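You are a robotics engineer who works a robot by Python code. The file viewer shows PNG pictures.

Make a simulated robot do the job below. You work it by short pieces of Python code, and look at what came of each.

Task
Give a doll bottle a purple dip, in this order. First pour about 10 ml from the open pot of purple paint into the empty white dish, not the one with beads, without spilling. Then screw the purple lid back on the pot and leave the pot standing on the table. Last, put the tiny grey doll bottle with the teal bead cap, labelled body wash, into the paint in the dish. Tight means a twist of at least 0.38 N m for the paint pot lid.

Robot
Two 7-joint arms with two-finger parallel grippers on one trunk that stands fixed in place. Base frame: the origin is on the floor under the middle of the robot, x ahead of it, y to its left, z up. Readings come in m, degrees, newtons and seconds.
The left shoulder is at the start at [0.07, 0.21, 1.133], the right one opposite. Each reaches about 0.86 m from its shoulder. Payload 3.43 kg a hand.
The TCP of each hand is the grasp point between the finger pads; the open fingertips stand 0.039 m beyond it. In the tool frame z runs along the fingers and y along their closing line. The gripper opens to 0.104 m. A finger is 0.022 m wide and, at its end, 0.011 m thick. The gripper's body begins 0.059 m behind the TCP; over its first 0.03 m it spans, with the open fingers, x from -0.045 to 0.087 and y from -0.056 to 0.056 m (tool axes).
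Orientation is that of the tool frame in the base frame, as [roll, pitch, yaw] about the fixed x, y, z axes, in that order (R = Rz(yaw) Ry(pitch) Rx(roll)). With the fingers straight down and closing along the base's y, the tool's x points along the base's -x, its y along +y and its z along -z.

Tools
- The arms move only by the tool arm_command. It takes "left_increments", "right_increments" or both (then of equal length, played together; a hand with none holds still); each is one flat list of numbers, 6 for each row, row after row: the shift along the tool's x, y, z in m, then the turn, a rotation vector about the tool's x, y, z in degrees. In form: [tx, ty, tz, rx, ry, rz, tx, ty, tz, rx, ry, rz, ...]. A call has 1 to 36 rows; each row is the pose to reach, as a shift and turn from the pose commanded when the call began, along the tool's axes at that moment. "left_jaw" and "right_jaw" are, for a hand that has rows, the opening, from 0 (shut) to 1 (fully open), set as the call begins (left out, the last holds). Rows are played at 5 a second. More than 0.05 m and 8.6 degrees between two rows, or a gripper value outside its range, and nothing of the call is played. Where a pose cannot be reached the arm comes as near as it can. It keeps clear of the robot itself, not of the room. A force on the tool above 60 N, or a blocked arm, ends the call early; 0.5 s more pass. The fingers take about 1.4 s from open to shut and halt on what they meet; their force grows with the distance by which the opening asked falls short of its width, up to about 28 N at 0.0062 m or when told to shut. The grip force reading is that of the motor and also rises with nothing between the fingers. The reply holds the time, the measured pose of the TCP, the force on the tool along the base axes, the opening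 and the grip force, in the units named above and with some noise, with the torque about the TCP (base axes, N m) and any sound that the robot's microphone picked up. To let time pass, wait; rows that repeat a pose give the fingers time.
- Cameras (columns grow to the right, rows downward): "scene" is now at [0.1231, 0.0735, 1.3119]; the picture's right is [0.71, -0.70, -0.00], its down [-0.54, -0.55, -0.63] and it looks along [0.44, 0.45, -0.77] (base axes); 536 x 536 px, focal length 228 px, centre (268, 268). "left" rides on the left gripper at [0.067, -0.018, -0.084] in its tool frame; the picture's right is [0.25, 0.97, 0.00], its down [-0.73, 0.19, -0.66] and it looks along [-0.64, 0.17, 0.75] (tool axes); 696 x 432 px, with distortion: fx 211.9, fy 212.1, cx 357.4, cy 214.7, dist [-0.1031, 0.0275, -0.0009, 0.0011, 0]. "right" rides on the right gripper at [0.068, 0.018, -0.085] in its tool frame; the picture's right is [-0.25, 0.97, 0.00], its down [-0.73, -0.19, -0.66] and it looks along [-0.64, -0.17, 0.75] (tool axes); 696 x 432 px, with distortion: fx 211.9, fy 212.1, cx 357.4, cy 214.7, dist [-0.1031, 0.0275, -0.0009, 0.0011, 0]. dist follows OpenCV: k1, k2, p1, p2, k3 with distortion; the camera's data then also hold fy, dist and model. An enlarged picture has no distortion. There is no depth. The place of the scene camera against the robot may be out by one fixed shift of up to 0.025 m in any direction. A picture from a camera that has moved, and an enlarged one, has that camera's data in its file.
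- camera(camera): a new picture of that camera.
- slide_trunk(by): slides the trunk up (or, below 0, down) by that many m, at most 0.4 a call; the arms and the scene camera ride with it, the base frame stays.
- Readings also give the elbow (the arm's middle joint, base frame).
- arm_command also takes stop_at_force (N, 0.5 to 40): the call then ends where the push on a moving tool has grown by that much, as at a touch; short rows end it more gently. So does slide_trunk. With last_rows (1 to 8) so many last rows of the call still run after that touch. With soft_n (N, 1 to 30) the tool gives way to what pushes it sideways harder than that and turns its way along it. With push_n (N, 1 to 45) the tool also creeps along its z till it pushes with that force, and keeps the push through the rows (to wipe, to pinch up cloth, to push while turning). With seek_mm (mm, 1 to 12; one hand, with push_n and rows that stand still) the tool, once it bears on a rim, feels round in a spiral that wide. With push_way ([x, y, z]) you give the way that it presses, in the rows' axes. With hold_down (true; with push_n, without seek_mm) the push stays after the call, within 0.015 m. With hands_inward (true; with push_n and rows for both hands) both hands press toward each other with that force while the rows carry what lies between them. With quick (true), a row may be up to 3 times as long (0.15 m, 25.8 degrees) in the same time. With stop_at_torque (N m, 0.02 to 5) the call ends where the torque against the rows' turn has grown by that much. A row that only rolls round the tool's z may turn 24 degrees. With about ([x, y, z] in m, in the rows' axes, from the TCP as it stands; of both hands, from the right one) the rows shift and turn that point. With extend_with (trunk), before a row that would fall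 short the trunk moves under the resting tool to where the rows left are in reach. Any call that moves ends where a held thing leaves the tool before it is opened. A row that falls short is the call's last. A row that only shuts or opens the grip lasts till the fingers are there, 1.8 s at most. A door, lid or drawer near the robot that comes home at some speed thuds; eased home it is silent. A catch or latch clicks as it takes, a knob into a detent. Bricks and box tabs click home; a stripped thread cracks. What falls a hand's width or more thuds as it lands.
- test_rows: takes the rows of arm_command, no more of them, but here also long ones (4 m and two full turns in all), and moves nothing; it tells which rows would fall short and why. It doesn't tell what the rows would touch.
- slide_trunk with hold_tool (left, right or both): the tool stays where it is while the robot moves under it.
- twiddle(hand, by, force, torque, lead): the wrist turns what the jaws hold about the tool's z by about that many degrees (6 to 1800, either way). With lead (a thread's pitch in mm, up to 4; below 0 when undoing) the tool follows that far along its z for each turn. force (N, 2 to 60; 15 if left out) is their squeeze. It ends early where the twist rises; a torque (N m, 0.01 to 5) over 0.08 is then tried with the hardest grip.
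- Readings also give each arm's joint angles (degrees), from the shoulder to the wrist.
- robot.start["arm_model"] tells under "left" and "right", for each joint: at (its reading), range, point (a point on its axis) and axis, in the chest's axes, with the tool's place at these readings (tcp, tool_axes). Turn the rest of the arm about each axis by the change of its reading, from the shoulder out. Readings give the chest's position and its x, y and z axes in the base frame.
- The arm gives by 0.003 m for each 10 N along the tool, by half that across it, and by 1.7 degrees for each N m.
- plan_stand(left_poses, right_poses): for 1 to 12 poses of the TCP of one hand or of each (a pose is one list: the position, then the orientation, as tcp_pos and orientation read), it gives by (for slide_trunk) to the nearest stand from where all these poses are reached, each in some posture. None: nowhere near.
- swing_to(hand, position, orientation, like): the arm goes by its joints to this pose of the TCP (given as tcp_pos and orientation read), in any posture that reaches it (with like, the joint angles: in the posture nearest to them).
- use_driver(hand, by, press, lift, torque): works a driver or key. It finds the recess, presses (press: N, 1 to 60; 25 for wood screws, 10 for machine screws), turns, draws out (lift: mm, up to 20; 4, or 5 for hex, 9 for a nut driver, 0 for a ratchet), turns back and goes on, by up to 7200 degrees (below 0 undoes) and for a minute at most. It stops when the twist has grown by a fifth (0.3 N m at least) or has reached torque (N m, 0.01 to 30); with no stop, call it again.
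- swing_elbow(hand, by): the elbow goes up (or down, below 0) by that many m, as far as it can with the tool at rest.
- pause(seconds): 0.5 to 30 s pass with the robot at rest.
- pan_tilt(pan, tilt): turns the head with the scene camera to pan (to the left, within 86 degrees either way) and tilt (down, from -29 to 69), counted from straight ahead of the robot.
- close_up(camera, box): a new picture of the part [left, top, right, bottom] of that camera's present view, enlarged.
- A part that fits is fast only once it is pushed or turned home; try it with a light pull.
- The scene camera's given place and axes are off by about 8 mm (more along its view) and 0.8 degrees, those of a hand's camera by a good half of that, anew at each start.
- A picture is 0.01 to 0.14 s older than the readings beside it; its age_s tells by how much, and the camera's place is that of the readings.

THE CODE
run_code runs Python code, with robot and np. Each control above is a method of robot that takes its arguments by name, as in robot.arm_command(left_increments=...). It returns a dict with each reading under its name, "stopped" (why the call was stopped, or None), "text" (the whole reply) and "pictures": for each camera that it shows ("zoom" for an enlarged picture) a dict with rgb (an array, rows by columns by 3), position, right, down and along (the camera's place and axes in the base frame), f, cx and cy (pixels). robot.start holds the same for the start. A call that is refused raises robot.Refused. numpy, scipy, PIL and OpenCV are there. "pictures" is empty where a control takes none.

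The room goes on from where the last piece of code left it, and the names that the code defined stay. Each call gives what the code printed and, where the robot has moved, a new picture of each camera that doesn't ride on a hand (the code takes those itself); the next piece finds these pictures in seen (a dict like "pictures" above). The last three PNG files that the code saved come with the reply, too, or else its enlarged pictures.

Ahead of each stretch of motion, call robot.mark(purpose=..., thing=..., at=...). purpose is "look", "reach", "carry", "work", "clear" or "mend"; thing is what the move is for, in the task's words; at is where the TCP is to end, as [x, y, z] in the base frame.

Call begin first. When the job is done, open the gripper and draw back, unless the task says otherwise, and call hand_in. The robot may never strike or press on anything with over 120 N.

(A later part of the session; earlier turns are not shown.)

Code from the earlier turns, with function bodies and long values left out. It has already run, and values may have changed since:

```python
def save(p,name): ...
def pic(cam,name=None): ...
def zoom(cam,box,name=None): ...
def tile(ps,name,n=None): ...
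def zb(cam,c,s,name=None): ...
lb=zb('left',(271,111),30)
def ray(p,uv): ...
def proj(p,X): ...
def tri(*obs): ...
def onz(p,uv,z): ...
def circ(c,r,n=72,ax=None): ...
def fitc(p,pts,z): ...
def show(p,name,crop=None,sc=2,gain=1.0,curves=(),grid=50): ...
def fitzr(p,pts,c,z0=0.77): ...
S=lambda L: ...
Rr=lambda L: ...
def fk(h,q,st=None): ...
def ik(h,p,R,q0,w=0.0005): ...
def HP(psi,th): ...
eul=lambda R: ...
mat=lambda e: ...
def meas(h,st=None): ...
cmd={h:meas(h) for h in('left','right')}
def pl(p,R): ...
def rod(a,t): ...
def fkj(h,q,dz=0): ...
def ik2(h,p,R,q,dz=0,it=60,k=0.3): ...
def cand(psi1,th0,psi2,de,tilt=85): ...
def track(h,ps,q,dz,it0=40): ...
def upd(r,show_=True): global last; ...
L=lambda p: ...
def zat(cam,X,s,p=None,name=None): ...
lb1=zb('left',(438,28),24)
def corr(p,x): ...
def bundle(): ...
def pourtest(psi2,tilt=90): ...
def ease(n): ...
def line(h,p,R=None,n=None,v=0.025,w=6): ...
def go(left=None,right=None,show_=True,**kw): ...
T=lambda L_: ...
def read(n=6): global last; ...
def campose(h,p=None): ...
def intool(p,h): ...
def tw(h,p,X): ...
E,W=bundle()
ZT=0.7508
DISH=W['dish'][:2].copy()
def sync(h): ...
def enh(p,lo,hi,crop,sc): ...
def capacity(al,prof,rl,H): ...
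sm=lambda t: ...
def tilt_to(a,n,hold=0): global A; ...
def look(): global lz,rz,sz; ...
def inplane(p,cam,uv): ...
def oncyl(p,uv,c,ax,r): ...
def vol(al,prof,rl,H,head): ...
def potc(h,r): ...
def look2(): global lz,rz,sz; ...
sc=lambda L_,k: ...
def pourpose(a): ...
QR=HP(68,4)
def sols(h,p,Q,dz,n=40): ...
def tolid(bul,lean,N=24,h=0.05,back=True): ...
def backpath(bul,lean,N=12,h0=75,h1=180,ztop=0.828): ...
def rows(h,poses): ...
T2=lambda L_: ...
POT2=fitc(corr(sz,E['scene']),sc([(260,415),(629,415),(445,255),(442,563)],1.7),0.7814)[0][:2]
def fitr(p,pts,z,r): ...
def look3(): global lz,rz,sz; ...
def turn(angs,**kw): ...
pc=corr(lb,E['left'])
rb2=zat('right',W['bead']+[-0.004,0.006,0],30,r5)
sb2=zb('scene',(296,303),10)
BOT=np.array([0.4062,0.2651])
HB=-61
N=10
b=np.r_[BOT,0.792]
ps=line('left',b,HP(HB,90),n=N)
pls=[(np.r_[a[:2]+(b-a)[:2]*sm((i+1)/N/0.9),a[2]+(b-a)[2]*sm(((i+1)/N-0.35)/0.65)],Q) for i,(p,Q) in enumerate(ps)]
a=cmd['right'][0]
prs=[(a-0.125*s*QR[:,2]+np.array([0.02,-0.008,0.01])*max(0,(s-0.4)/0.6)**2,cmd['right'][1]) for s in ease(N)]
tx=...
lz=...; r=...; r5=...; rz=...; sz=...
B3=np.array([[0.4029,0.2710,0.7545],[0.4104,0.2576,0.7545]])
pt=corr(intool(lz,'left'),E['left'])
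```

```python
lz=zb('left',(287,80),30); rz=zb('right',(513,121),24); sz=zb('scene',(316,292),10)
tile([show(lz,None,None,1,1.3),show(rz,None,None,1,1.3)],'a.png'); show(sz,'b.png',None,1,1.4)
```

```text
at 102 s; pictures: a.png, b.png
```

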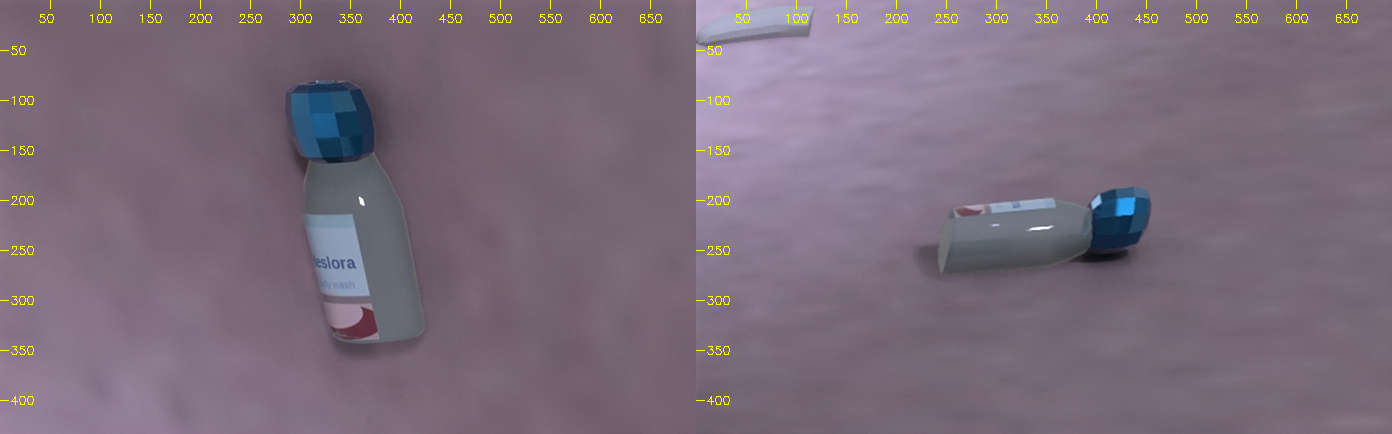

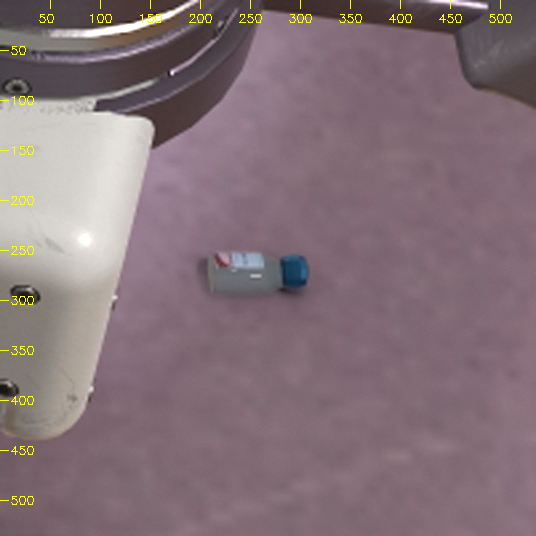

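```python
pL=corr(lz,E['left']);pR=corr(rz,E['right']);pS=corr(sz,E['scene'])
print(tri((pL,(330,121)),(pR,(423,219)),(pS,(294,271))))
bead=onz(pL,(330,121),0.7543); e1=onz(pL,(328,338),0.7543); e2=onz(pL,(427,334),0.7543); base=(e1+e2)/2
d=bead-base; HB=np.degrees(np.arctan2(d[1],d[0])); BOT=(base+0.007*d/np.linalg.norm(d))[:2]; print(bead,base,np.linalg.norm(e1-e2),HB,BOT)
cmd['left']=campose('left')
ps=line('left',np.r_[BOT,0.786],HP(HB,90),n=7)
tx=robot.test_rows(left_increments=rows('left',ps))['text']; print(tx)
robot.mark(purpose='reach',thing='tiny grey doll bottle with the teal bead cap',at=L(np.r_[BOT,0.773]))
if tx.startswith('every'):
    r=go(left=ps); print(campose('left'))
    lz=zb('left',(360,180),36); show(lz,'a.png',None,1.7,1.6)
    r5=pic('right'); rz=zat('right',np.r_[BOT,0.76],26,r5); show(rz,'b.png',None,1.7,1.6)
```

```text
(array([0.4829, 0.2444, 0.7549]), array([0.0013, 0.0017, 0.0015]))
[0.4843 0.2441 0.7543] [0.4737 0.2544 0.7543] 0.008538879794341432 -44.27221315468391 [0.4787 0.2495]
every row is in reach
t 103.4 stopped None
left [0.4782, 0.2519, 0.7872] [179.4, -0.2, -44.5] [0.3, 0.2, 0.6] [-0.05, 0.03, 0.0] 0.0154 0.1 [95.1, 41.4, -114.7, 104.6, -68.0, -1.2, -72.5]
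right [0.3064, 0.2061, 0.7862] [-176.1, -85.6, 63.2] [0.1, 0.8, 0.2] [-0.02, 0.01, -0.05] 0.0628 0.0 [26.4, 15.0, -97.4, 108.0, 26.7, -15.8, -158.1]
chest [0.0035, 0.0016, 1.1331] {"left joints allow a turn about the tool's z of": [100.0, -240.0]}
left err [-0.0005  0.0024  0.0012] [-0.5687  0.2768 -0.2288]
(array([0.4764, 0.2515, 0.7855]), array([[ 0.7121, -0.7021, -0.0043],
       [-0.7021, -0.7121, -0.0075],
       [ 0.0023,  0.0083, -1.    ]]))
at 103 s; pictures: scene, a.png, b.png
```

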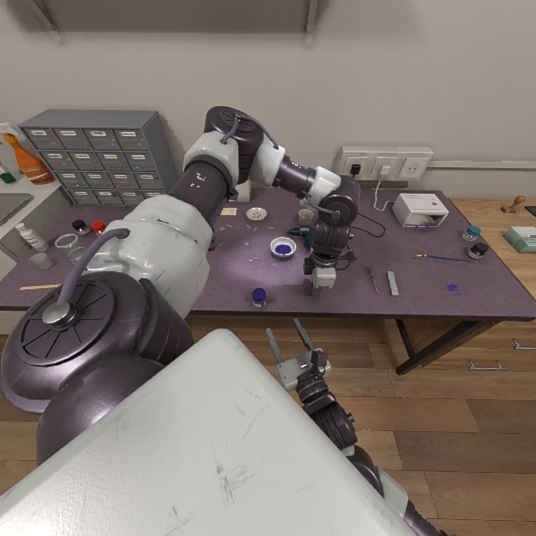

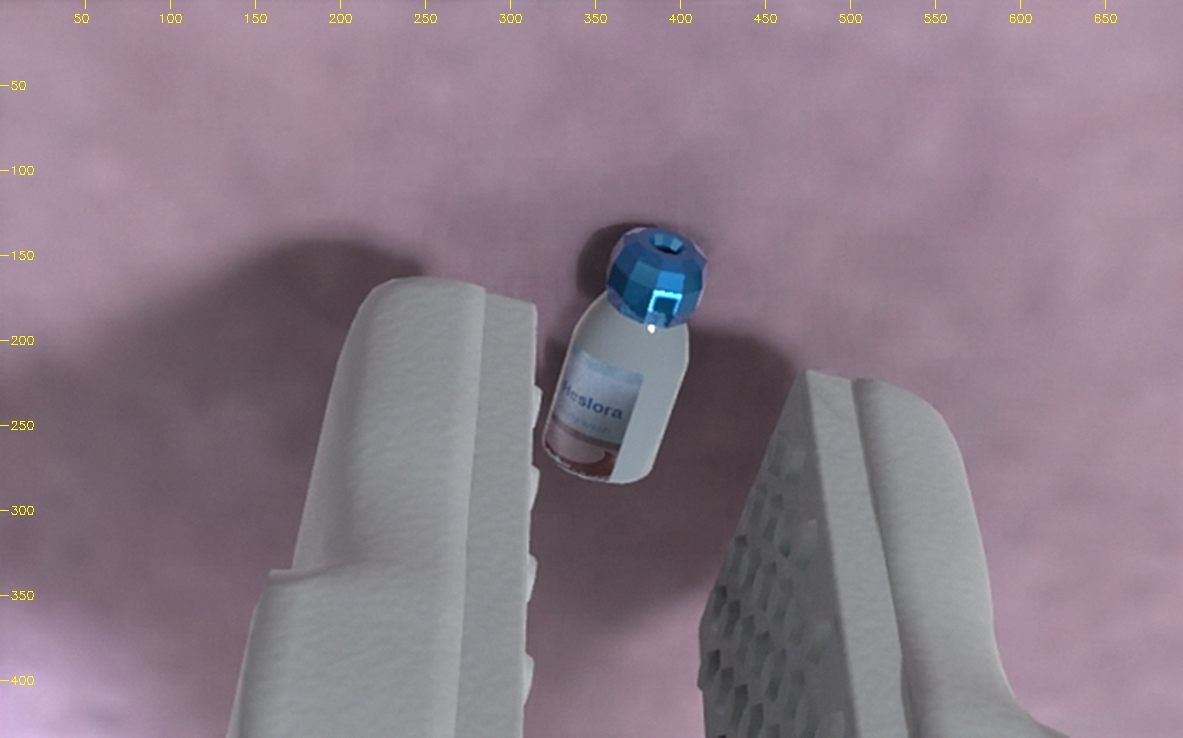

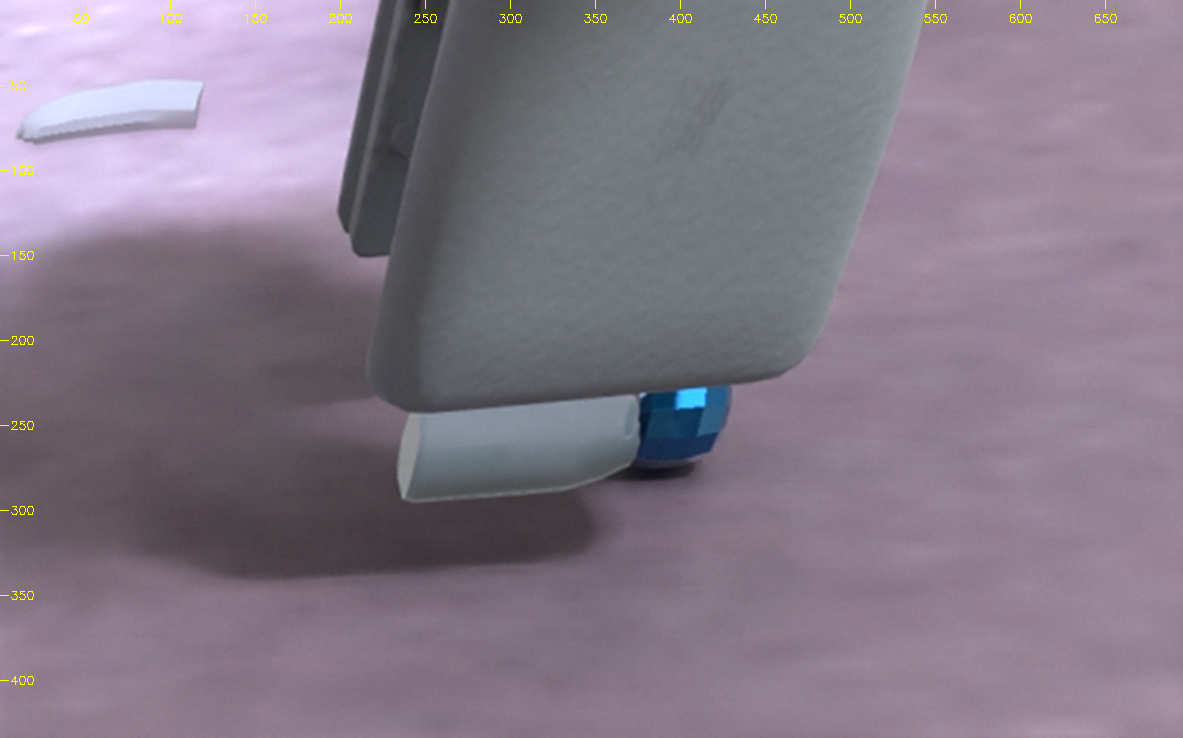

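```python
t,Q=campose('left'); pL=corr(lz,E['left'])
P=[onz(pL,uv,0.7545) for uv in sc([(657,277),(543,440),(653,470),(575,332),(690,358)],1.7)]
for X in P: print(Q.T@(X-t))
cB=(P[1]+P[2]+2*P[3]+2*P[4])/6; print(cB)
cmd['left']=(t,Q); Qv=HP(-44.5,90)
ps=[(np.r_[cB[:2],z],Qv) for z in (0.7825,0.779,0.7765,0.775,0.7743,0.7737,0.7731,0.7725,0.772)]
r=go(left=ps,stop_at_force=2.5); cmd['left']=campose('left'); print(cmd['left'])
lz=zb('left',(360,190),36); show(lz,'a.png',None,1.7,1.6)
rz=zat('right',np.r_[BOT,0.76],26,r5); show(rz,'b.png',None,1.7,1.6)
```

```text
[ 0.0101 -0.0008  0.031 ]
[-0.0036 -0.0048  0.031 ]
[-0.004   0.0031  0.031 ]
[ 0.0049 -0.0048  0.031 ]
[0.005  0.0029 0.031 ]
[0.4784 0.2505 0.7545]
t 105.9 stopped stopped in row 9 (left hand): the force on the tool changed by as much as was asked; the commanded pose now lies on the row's line, as far along as the tool got
left [0.4802, 0.2499, 0.7734] [179.9, -0.2, -44.1] [0.6, 0.3, 0.3] [0.0, -0.01, 0.0] 0.0154 0.1 [93.4, 40.6, -115.0, 103.1, -67.0, -2.6, -72.6]
right [0.3068, 0.206, 0.7863] [-176.1, -85.6, 63.2] [-0.1, -0.8, -0.3] [-0.02, 0.03, -0.02] 0.0628 0.0 [26.4, 15.0, -97.4, 108.0, 26.6, -15.8, -158.1]
chest [0.0035, 0.0015, 1.1331] {"left joints allow a turn about the tool's z of": [100.0, -250.0], 'stopped in row 9 (left hand)': "the force on the tool changed by as much as was asked; the commanded pose now lies on the row's line, as far along as the tool got"}
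left err [ 0.0018 -0.0006  0.0014] [-0.2113 -0.0733  0.3998]
(array([0.4792, 0.2499, 0.7742]), array([[ 0.7173, -0.6968,  0.0027],
       [-0.6968, -0.7173, -0.0006],
       [ 0.0024, -0.0015, -1.    ]]))
at 106 s; pictures: scene, a.png, b.png
```

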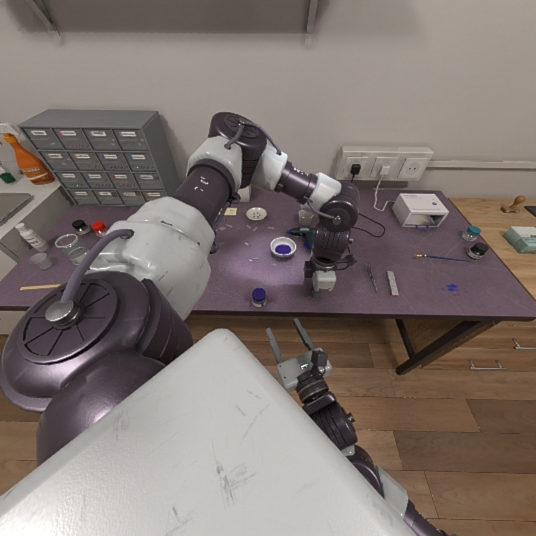

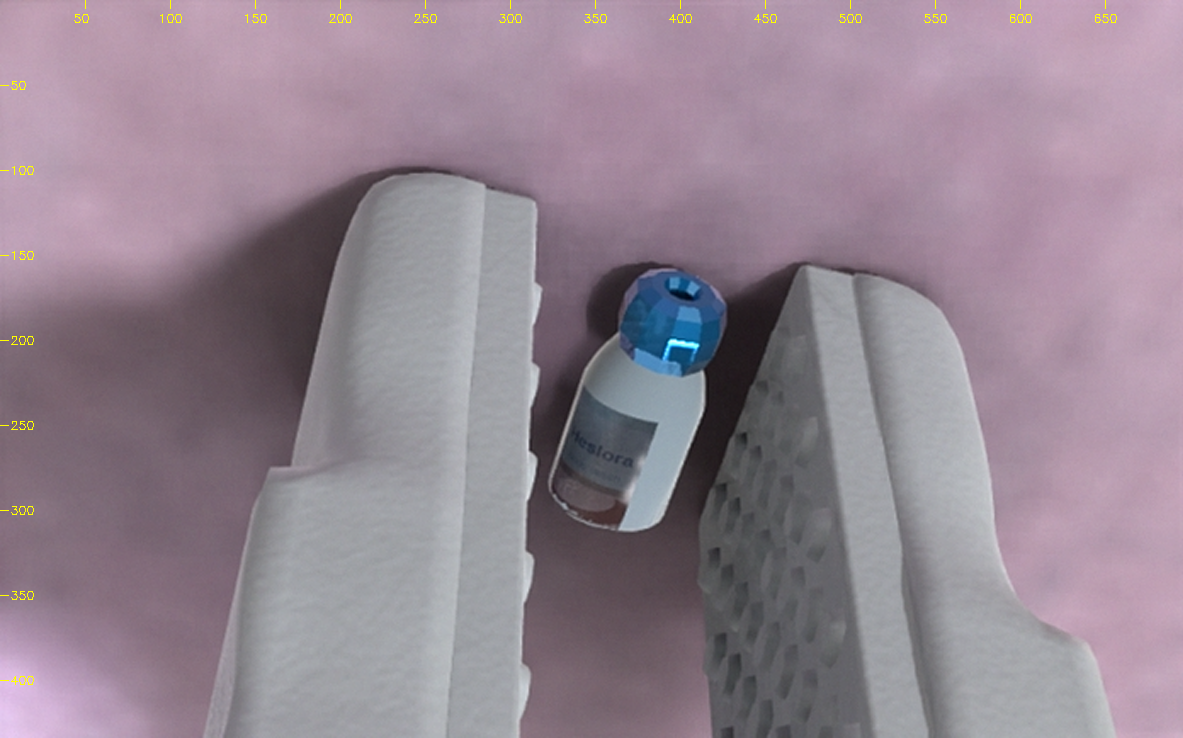

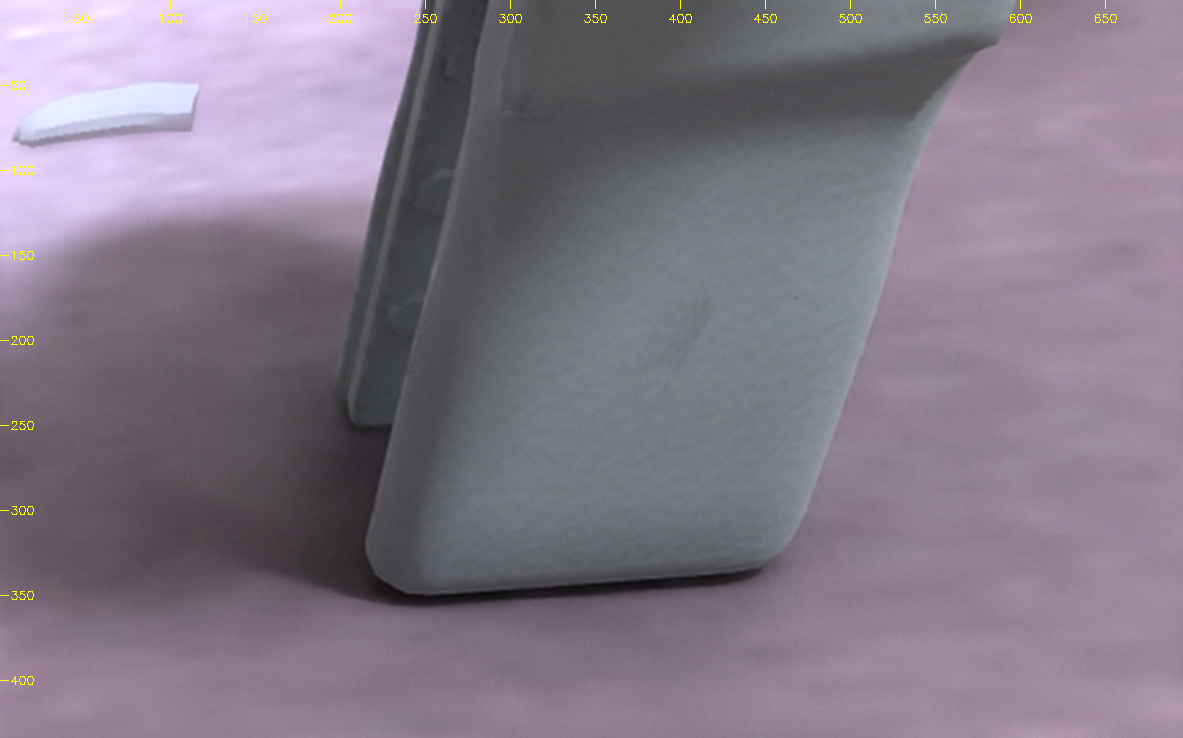

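```python
p,Q=cmd['left']
r=go(left=[(p,Q),(p-[0,0,0.0006],Q)],left_jaw=0.05)
gb=campose('left'); print(gb[0])
lz=zb('left',(360,190),36); show(lz,'a.png',None,1.5,1.6)
```

```text
t 107.2 stopped None
left [0.4792, 0.2496, 0.7736] [-179.8, -0.2, -44.0] [-0.3, 0.6, 0.0] [-0.03, -0.01, 0.01] 0.0078 22.8 [93.4, 40.5, -115.0, 103.5, -67.1, -3.1, -72.2]
right [0.3068, 0.206, 0.7862] [-176.1, -85.6, 63.2] [0.9, -0.1, 0.0] [-0.01, 0.0, -0.04] 0.0628 0.1 [26.4, 15.0, -97.4, 108.0, 26.6, -15.8, -158.0]
chest [0.0035, 0.0015, 1.1331] {"left joints allow a turn about the tool's z of": [100.0, -250.0]}
left err [-0.     -0.0003 -0.    ] [ 0.0375 -0.1267  0.1707]
[0.4776 0.2499 0.7728]
at 107 s; pictures: scene, a.png
```

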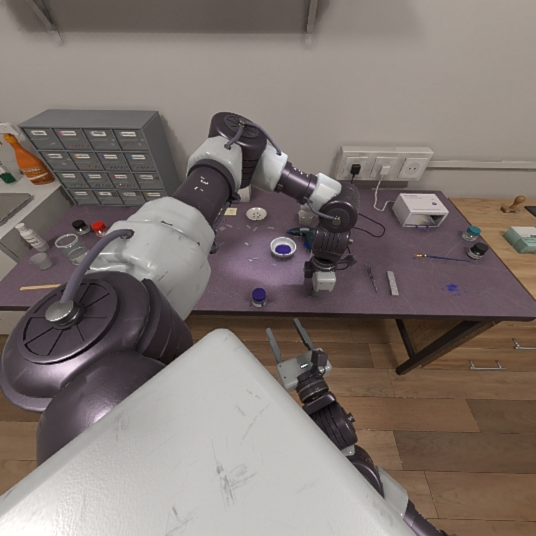

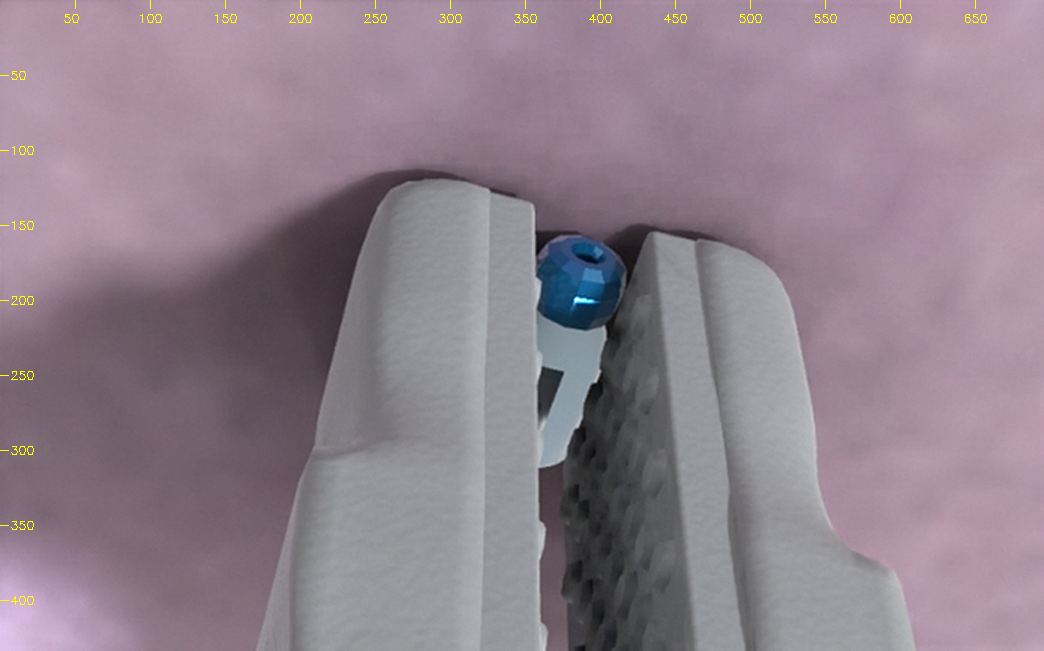

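```python
cmd['left']=gb; a=gb[0]; b=np.array([0.5288,0.4307,0.797]); N=16; ps=[]
for i in range(1,N+1):
    t=i/N; p=a+(b-a)*sm((t-0.06)/0.8); p[2]=a[2]+(0.818-a[2])*sm(t/0.42)+(b[2]-0.818)*sm((t-0.72)/0.28)
    ps.append((p,HP(-44.2,90)))
tx=robot.test_rows(left_increments=rows('left',ps))['text']; print(tx)
robot.mark(purpose='carry',thing='tiny grey doll bottle with the teal bead cap',at=[0.5288,0.4307,0.786])
if tx.startswith('every'):
    r=go(left=ps); print(campose('left'))
    lz=zb('left',(357,185),65); show(lz,'a.png',None,1.6,1.2)
    r5=pic('right'); rz=zat('right',np.r_[DISH,0.77],26,r5); show(rz,'b.png',None,1.5,1.2)
    sz=zb('scene',(284,248),16); show(sz,'c.png',None,1.5,1.2)
```

```text
every row is in reach
t 110.8 stopped None
left [0.5318, 0.4312, 0.7955] [179.5, 0.2, -44.1] [-0.2, 0.3, -0.2] [0.0, 0.0, 0.0] 0.0078 22.2 [97.0, 50.0, -119.4, 74.5, -68.2, 10.7, -108.7]
right [0.3069, 0.206, 0.7863] [-176.1, -85.6, 63.2] [-0.5, 0.1, -0.6] [-0.02, -0.03, -0.03] 0.0628 0.0 [26.4, 15.1, -97.4, 108.1, 26.6, -15.7, -158.1]
chest [0.0039, 0.0027, 1.1333] {"left joints allow a turn about the tool's z of": [70.0, -290.0]}
left err [ 0.003   0.0005 -0.0015] [-0.2195  0.4918  0.1009]
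(array([0.5311, 0.431 , 0.7959]), array([[ 0.7159, -0.6981, -0.0079],
       [-0.6981, -0.716 ,  0.0014],
       [-0.0066,  0.0045, -1.    ]]))
at 111 s; pictures: scene, a.png, b.png, c.png
```

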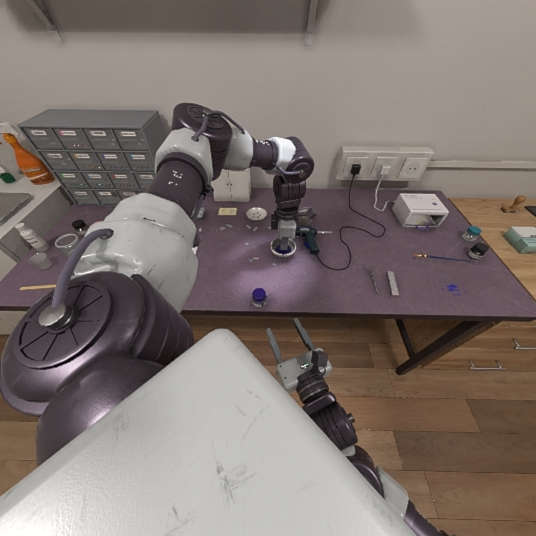

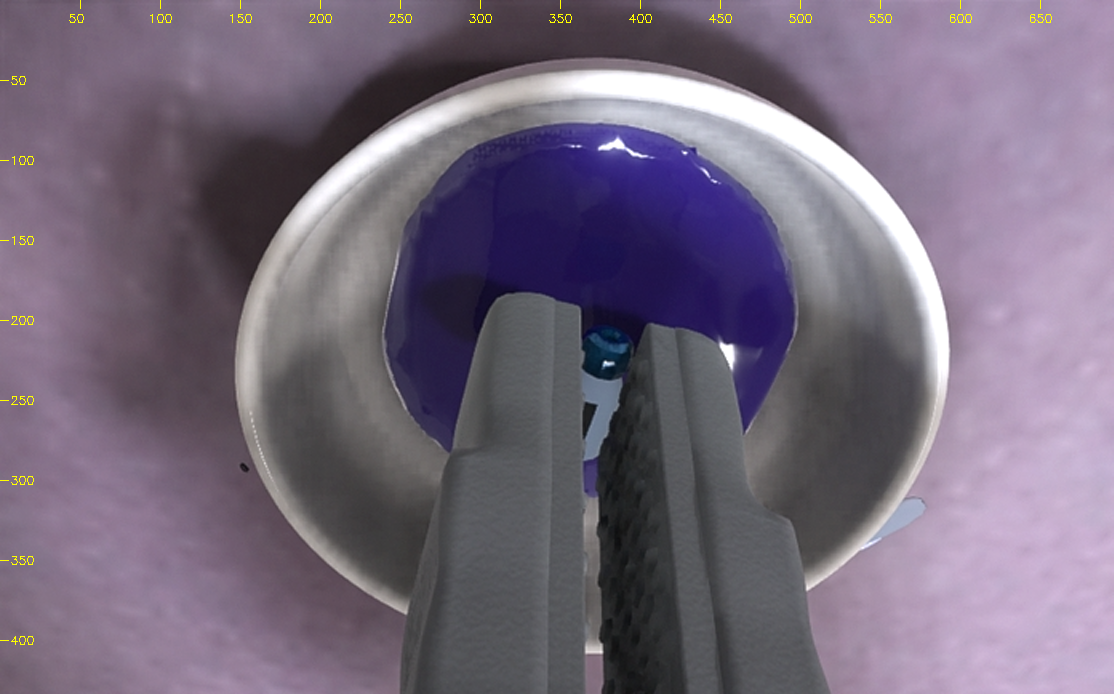

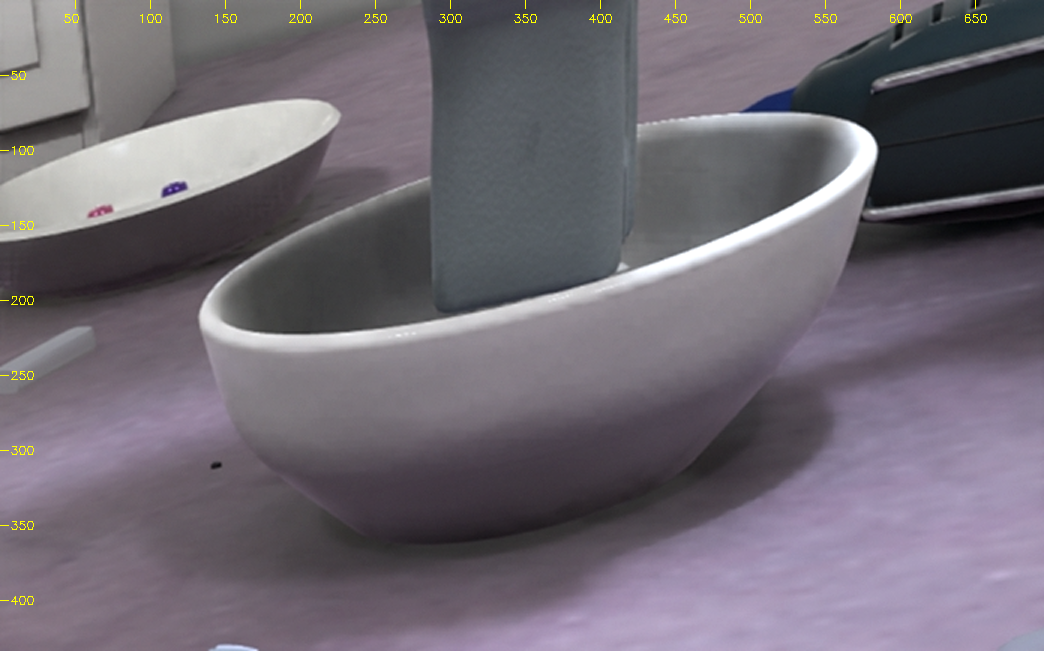

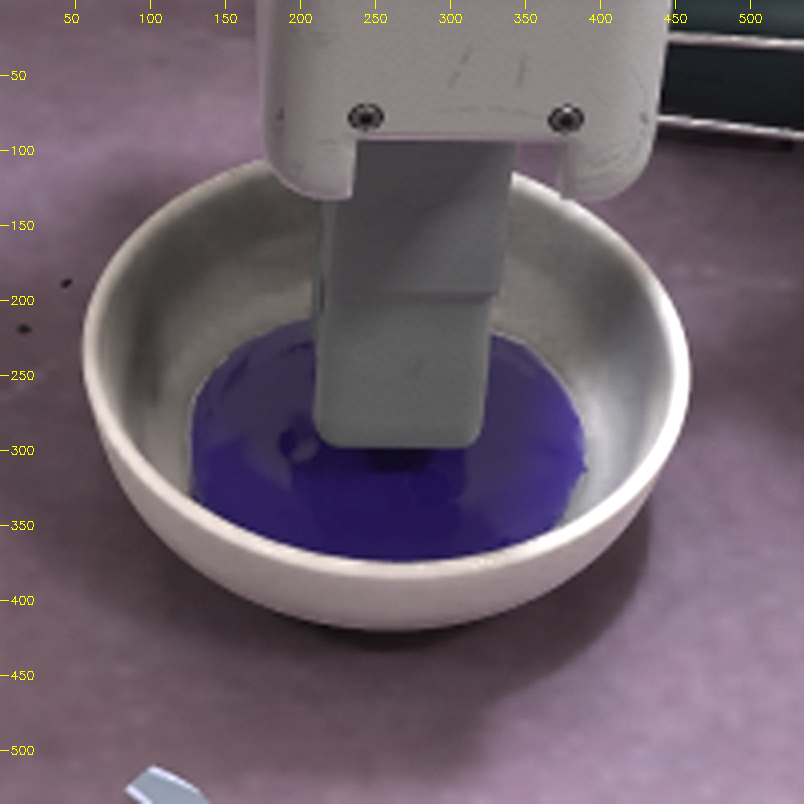

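```python
cmd['left']=campose('left')
r=go(left=line('left',cmd['left'][0]+[-0.002,0.0005,-0.0097],n=4))
robot.mark(purpose='clear',thing='tiny grey doll bottle with the teal bead cap',at=L(cmd['left'][0]))
r=go(left=[cmd['left']]*2,left_jaw=0.14)
lz=zb('left',(357,195),45); show(lz,'a.png',None,1.6,1.4)
sz=zb('scene',(284,248),16); show(sz,'c.png',None,1.5,1.2)
```

```text
t 111.9 stopped None
left [0.5288, 0.4307, 0.7871] [179.5, 0.2, -44.0] [0.5, 0.5, -0.1] [0.0, 0.0, 0.01] 0.0078 22.7 [95.9, 50.2, -119.3, 74.5, -67.2, 10.2, -108.6]
right [0.3068, 0.2061, 0.7864] [-176.0, -85.6, 63.3] [-0.3, -0.4, 0.3] [0.03, 0.01, 0.03] 0.0628 0.0 [26.4, 15.1, -97.4, 108.1, 26.6, -15.7, -158.1]
chest [0.0038, 0.0027, 1.1333] {"left joints allow a turn about the tool's z of": [70.0, -290.0]}
left err [-0.0003 -0.0008  0.0009] [-0.2998  0.0391  0.28  ]
t 112.7 stopped None
left [0.5285, 0.4302, 0.7867] [179.4, 0.2, -44.0] [0.3, -1.1, -0.8] [0.02, -0.01, 0.0] 0.0144 0.0 [95.8, 50.2, -119.3, 74.6, -67.2, 10.2, -108.6]
right [0.3068, 0.2061, 0.7863] [-176.0, -85.6, 63.3] [-0.7, 0.2, 0.0] [-0.01, 0.0, -0.01] 0.0628 0.0 [26.4, 15.1, -97.4, 108.1, 26.6, -15.7, -158.1]
chest [0.0038, 0.0027, 1.1333] {'left_mean force': [0.12, -0.16, -0.04], 'right_mean force': [-0.22, -0.14, 0.02], "left joints allow a turn about the tool's z of": [70.0, -290.0]}
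left err [-0.0006 -0.0013  0.0005] [-0.3716  0.1088  0.2805]
at 113 s; pictures: scene, a.png, c.png
```

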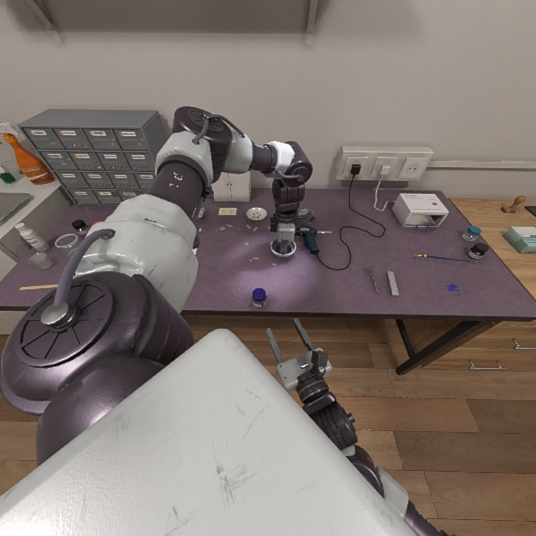

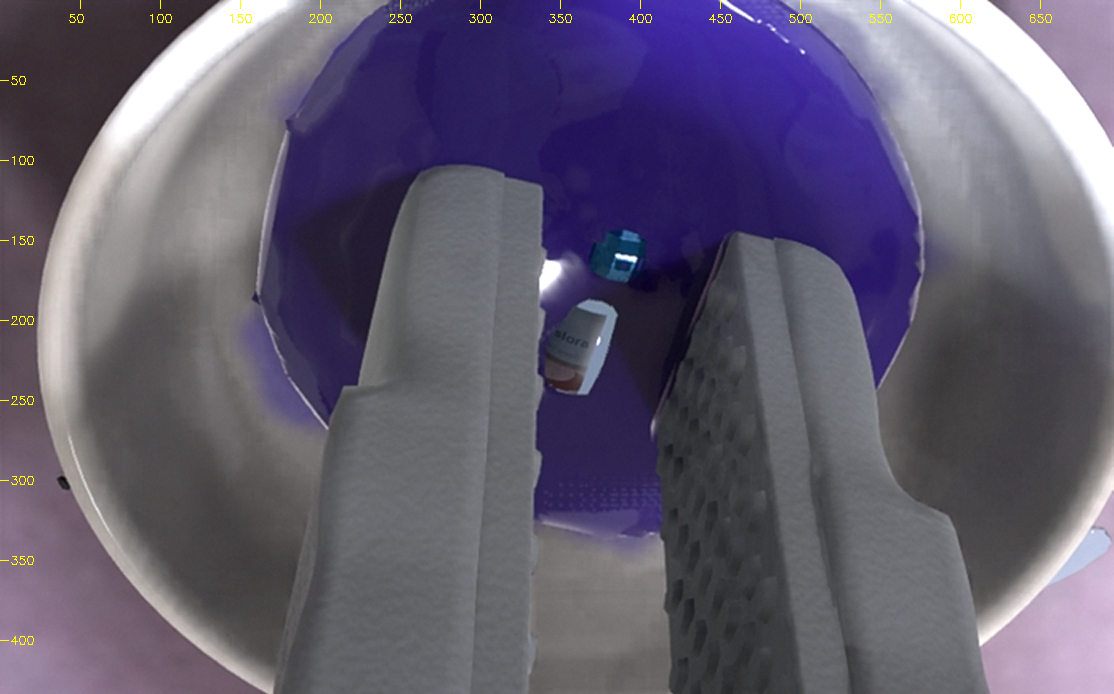

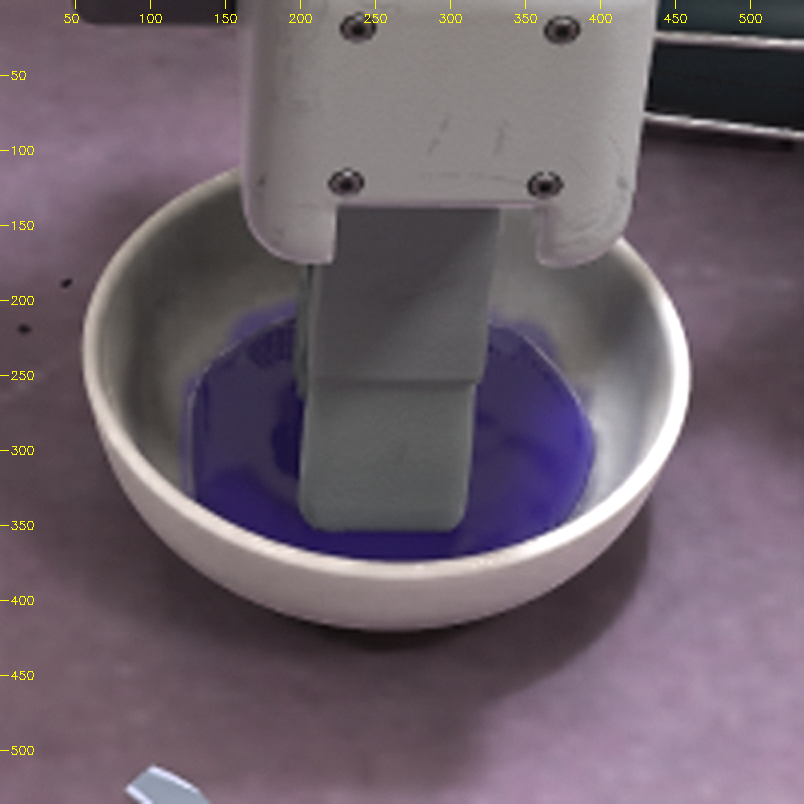

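```python
a=cmd['left'][0]; end=a+[-0.03,0.01,0.14]
robot.mark(purpose='clear',thing='white dish with the doll bottle',at=L(end))
r=go(left=line('left',a+[0,0,0.05],n=4),show_=False)
ps=line('left',end,HP(-44,80),n=7); tx=robot.test_rows(left_increments=rows('left',ps))['text']; print(tx)
r=go(left=ps,left_jaw=0.8)
show(zb('scene',(262,262),75),'a.png',None,1.8,1.1,grid=0)
tile([show(zb('scene',(284,248),16),None,None,1.2,1.1,grid=0),show(zb('scene',(259,297),16),None,None,1.2,1.3,grid=0)],'b.png')
r5=pic('right'); show(zat('right',np.r_[POT2,0.772],32,r5),'c.png',None,1.5,1.5,grid=0)
```

```text
every row is in reach
t 116.2 stopped None
left [0.5007, 0.4414, 0.9248] [179.8, -10.3, -44.0] [1.3, 0.1, -0.7] [0.02, -0.02, 0.03] 0.0831 0.1 [118.9, 63.7, -120.6, 90.8, -75.5, 15.5, -107.4]
right [0.3069, 0.2057, 0.787] [-176.2, -85.5, 63.5] [-0.1, -0.7, 0.6] [0.03, 0.01, -0.01] 0.0628 0.0 [26.4, 15.1, -97.3, 107.9, 26.6, -15.5, -157.9]
chest [0.0037, 0.0016, 1.1342] {"left joints allow a turn about the tool's z of": [70.0, -280.0]}
left err [ 0.0016 -0.0001 -0.0014] [-0.35   -0.079  -0.0352]
at 116 s; pictures: scene, a.png, b.png, c.png
```

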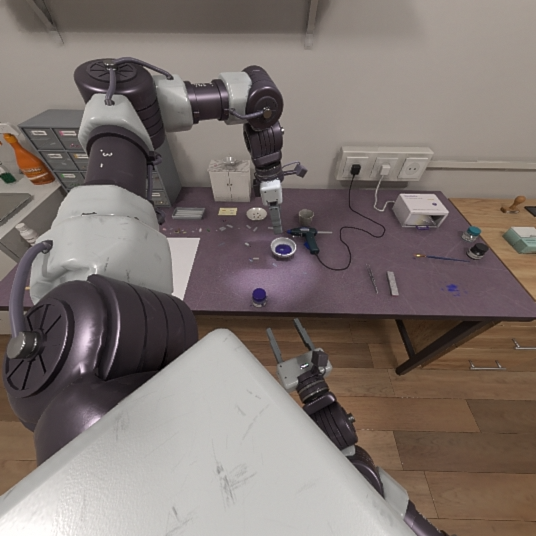

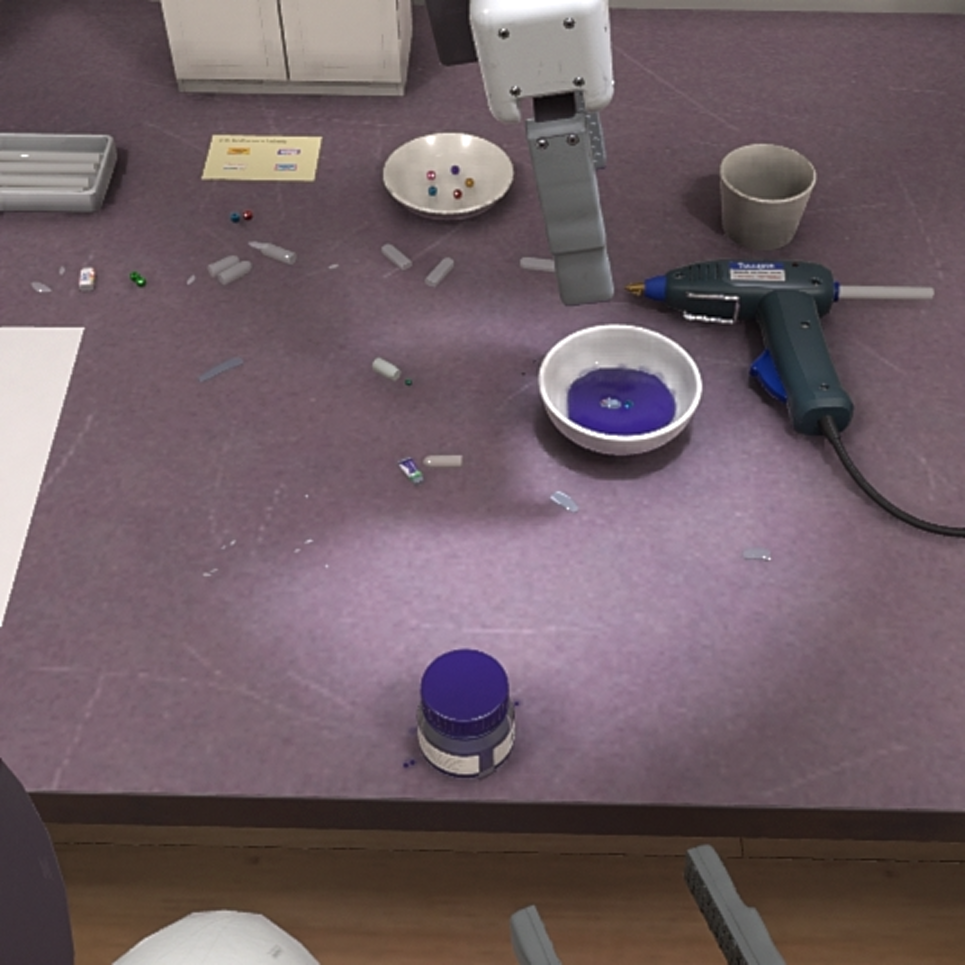

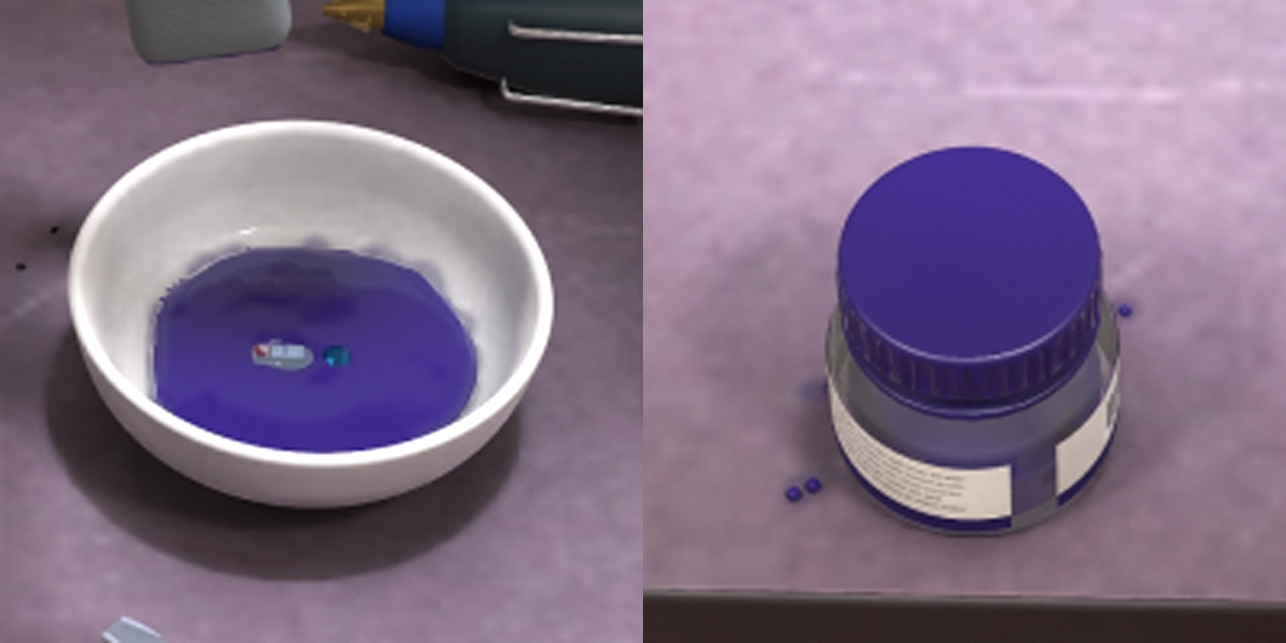

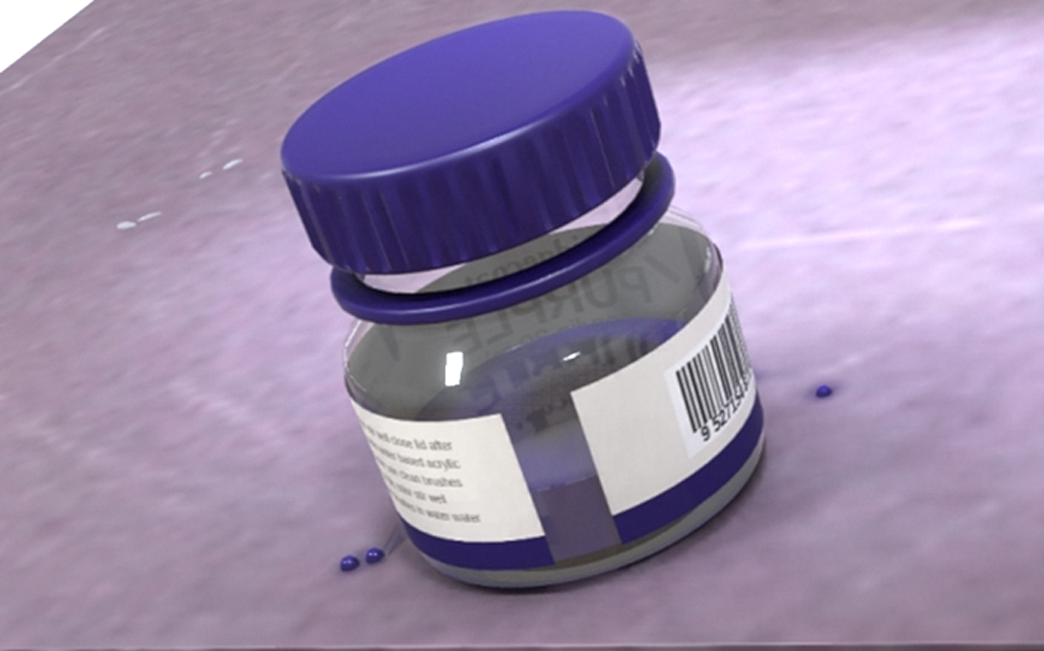

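```python
rz=zat('right',np.r_[POT2,0.772],32,r5); pR=corr(rz,E['right'])
ring=sc([(331,280),(675,182),(420,313),(560,277),(360,305),(640,228)],1.5)
c=fitc(pR,ring,0.7812); print(c); c=c[0]
top=sc([(281,152),(635,35),(565,10),(400,60),(345,181),(500,140)],1.5); bot=sc([(330,264),(390,273),(500,252),(600,207),(659,142)],1.5)
a_=fitzr(pR,top,c[:2],0.795); b_=fitzr(pR,bot,c[:2],0.785); print(a_,b_)
show(pR,'a.png',(150,0,550,300),2.5,1.6,[(circ(np.r_[c[:2],0.7812],c[2]),(0,255,0)),(circ(np.r_[c[:2],a_[0][0]],a_[0][1]),(255,255,0)),(circ(np.r_[c[:2],b_[0][0]],b_[0][1]),(255,0,0))],grid=0)
```

```text
(array([0.3381, 0.3427, 0.0188]), 0.00046)
(array([0.7946, 0.0186]), 0.00078) (array([0.7852, 0.0185]), 0.00039)
at 116 s; pictures: a.png
```

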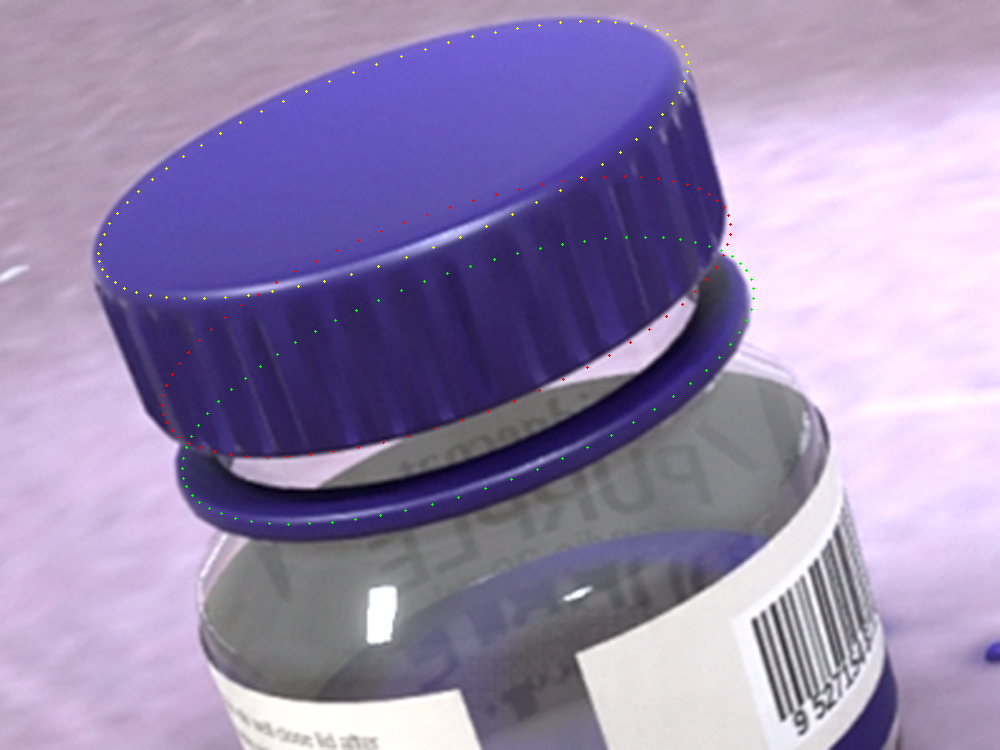

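Request:
hand_in()

```text
Handed in.
```

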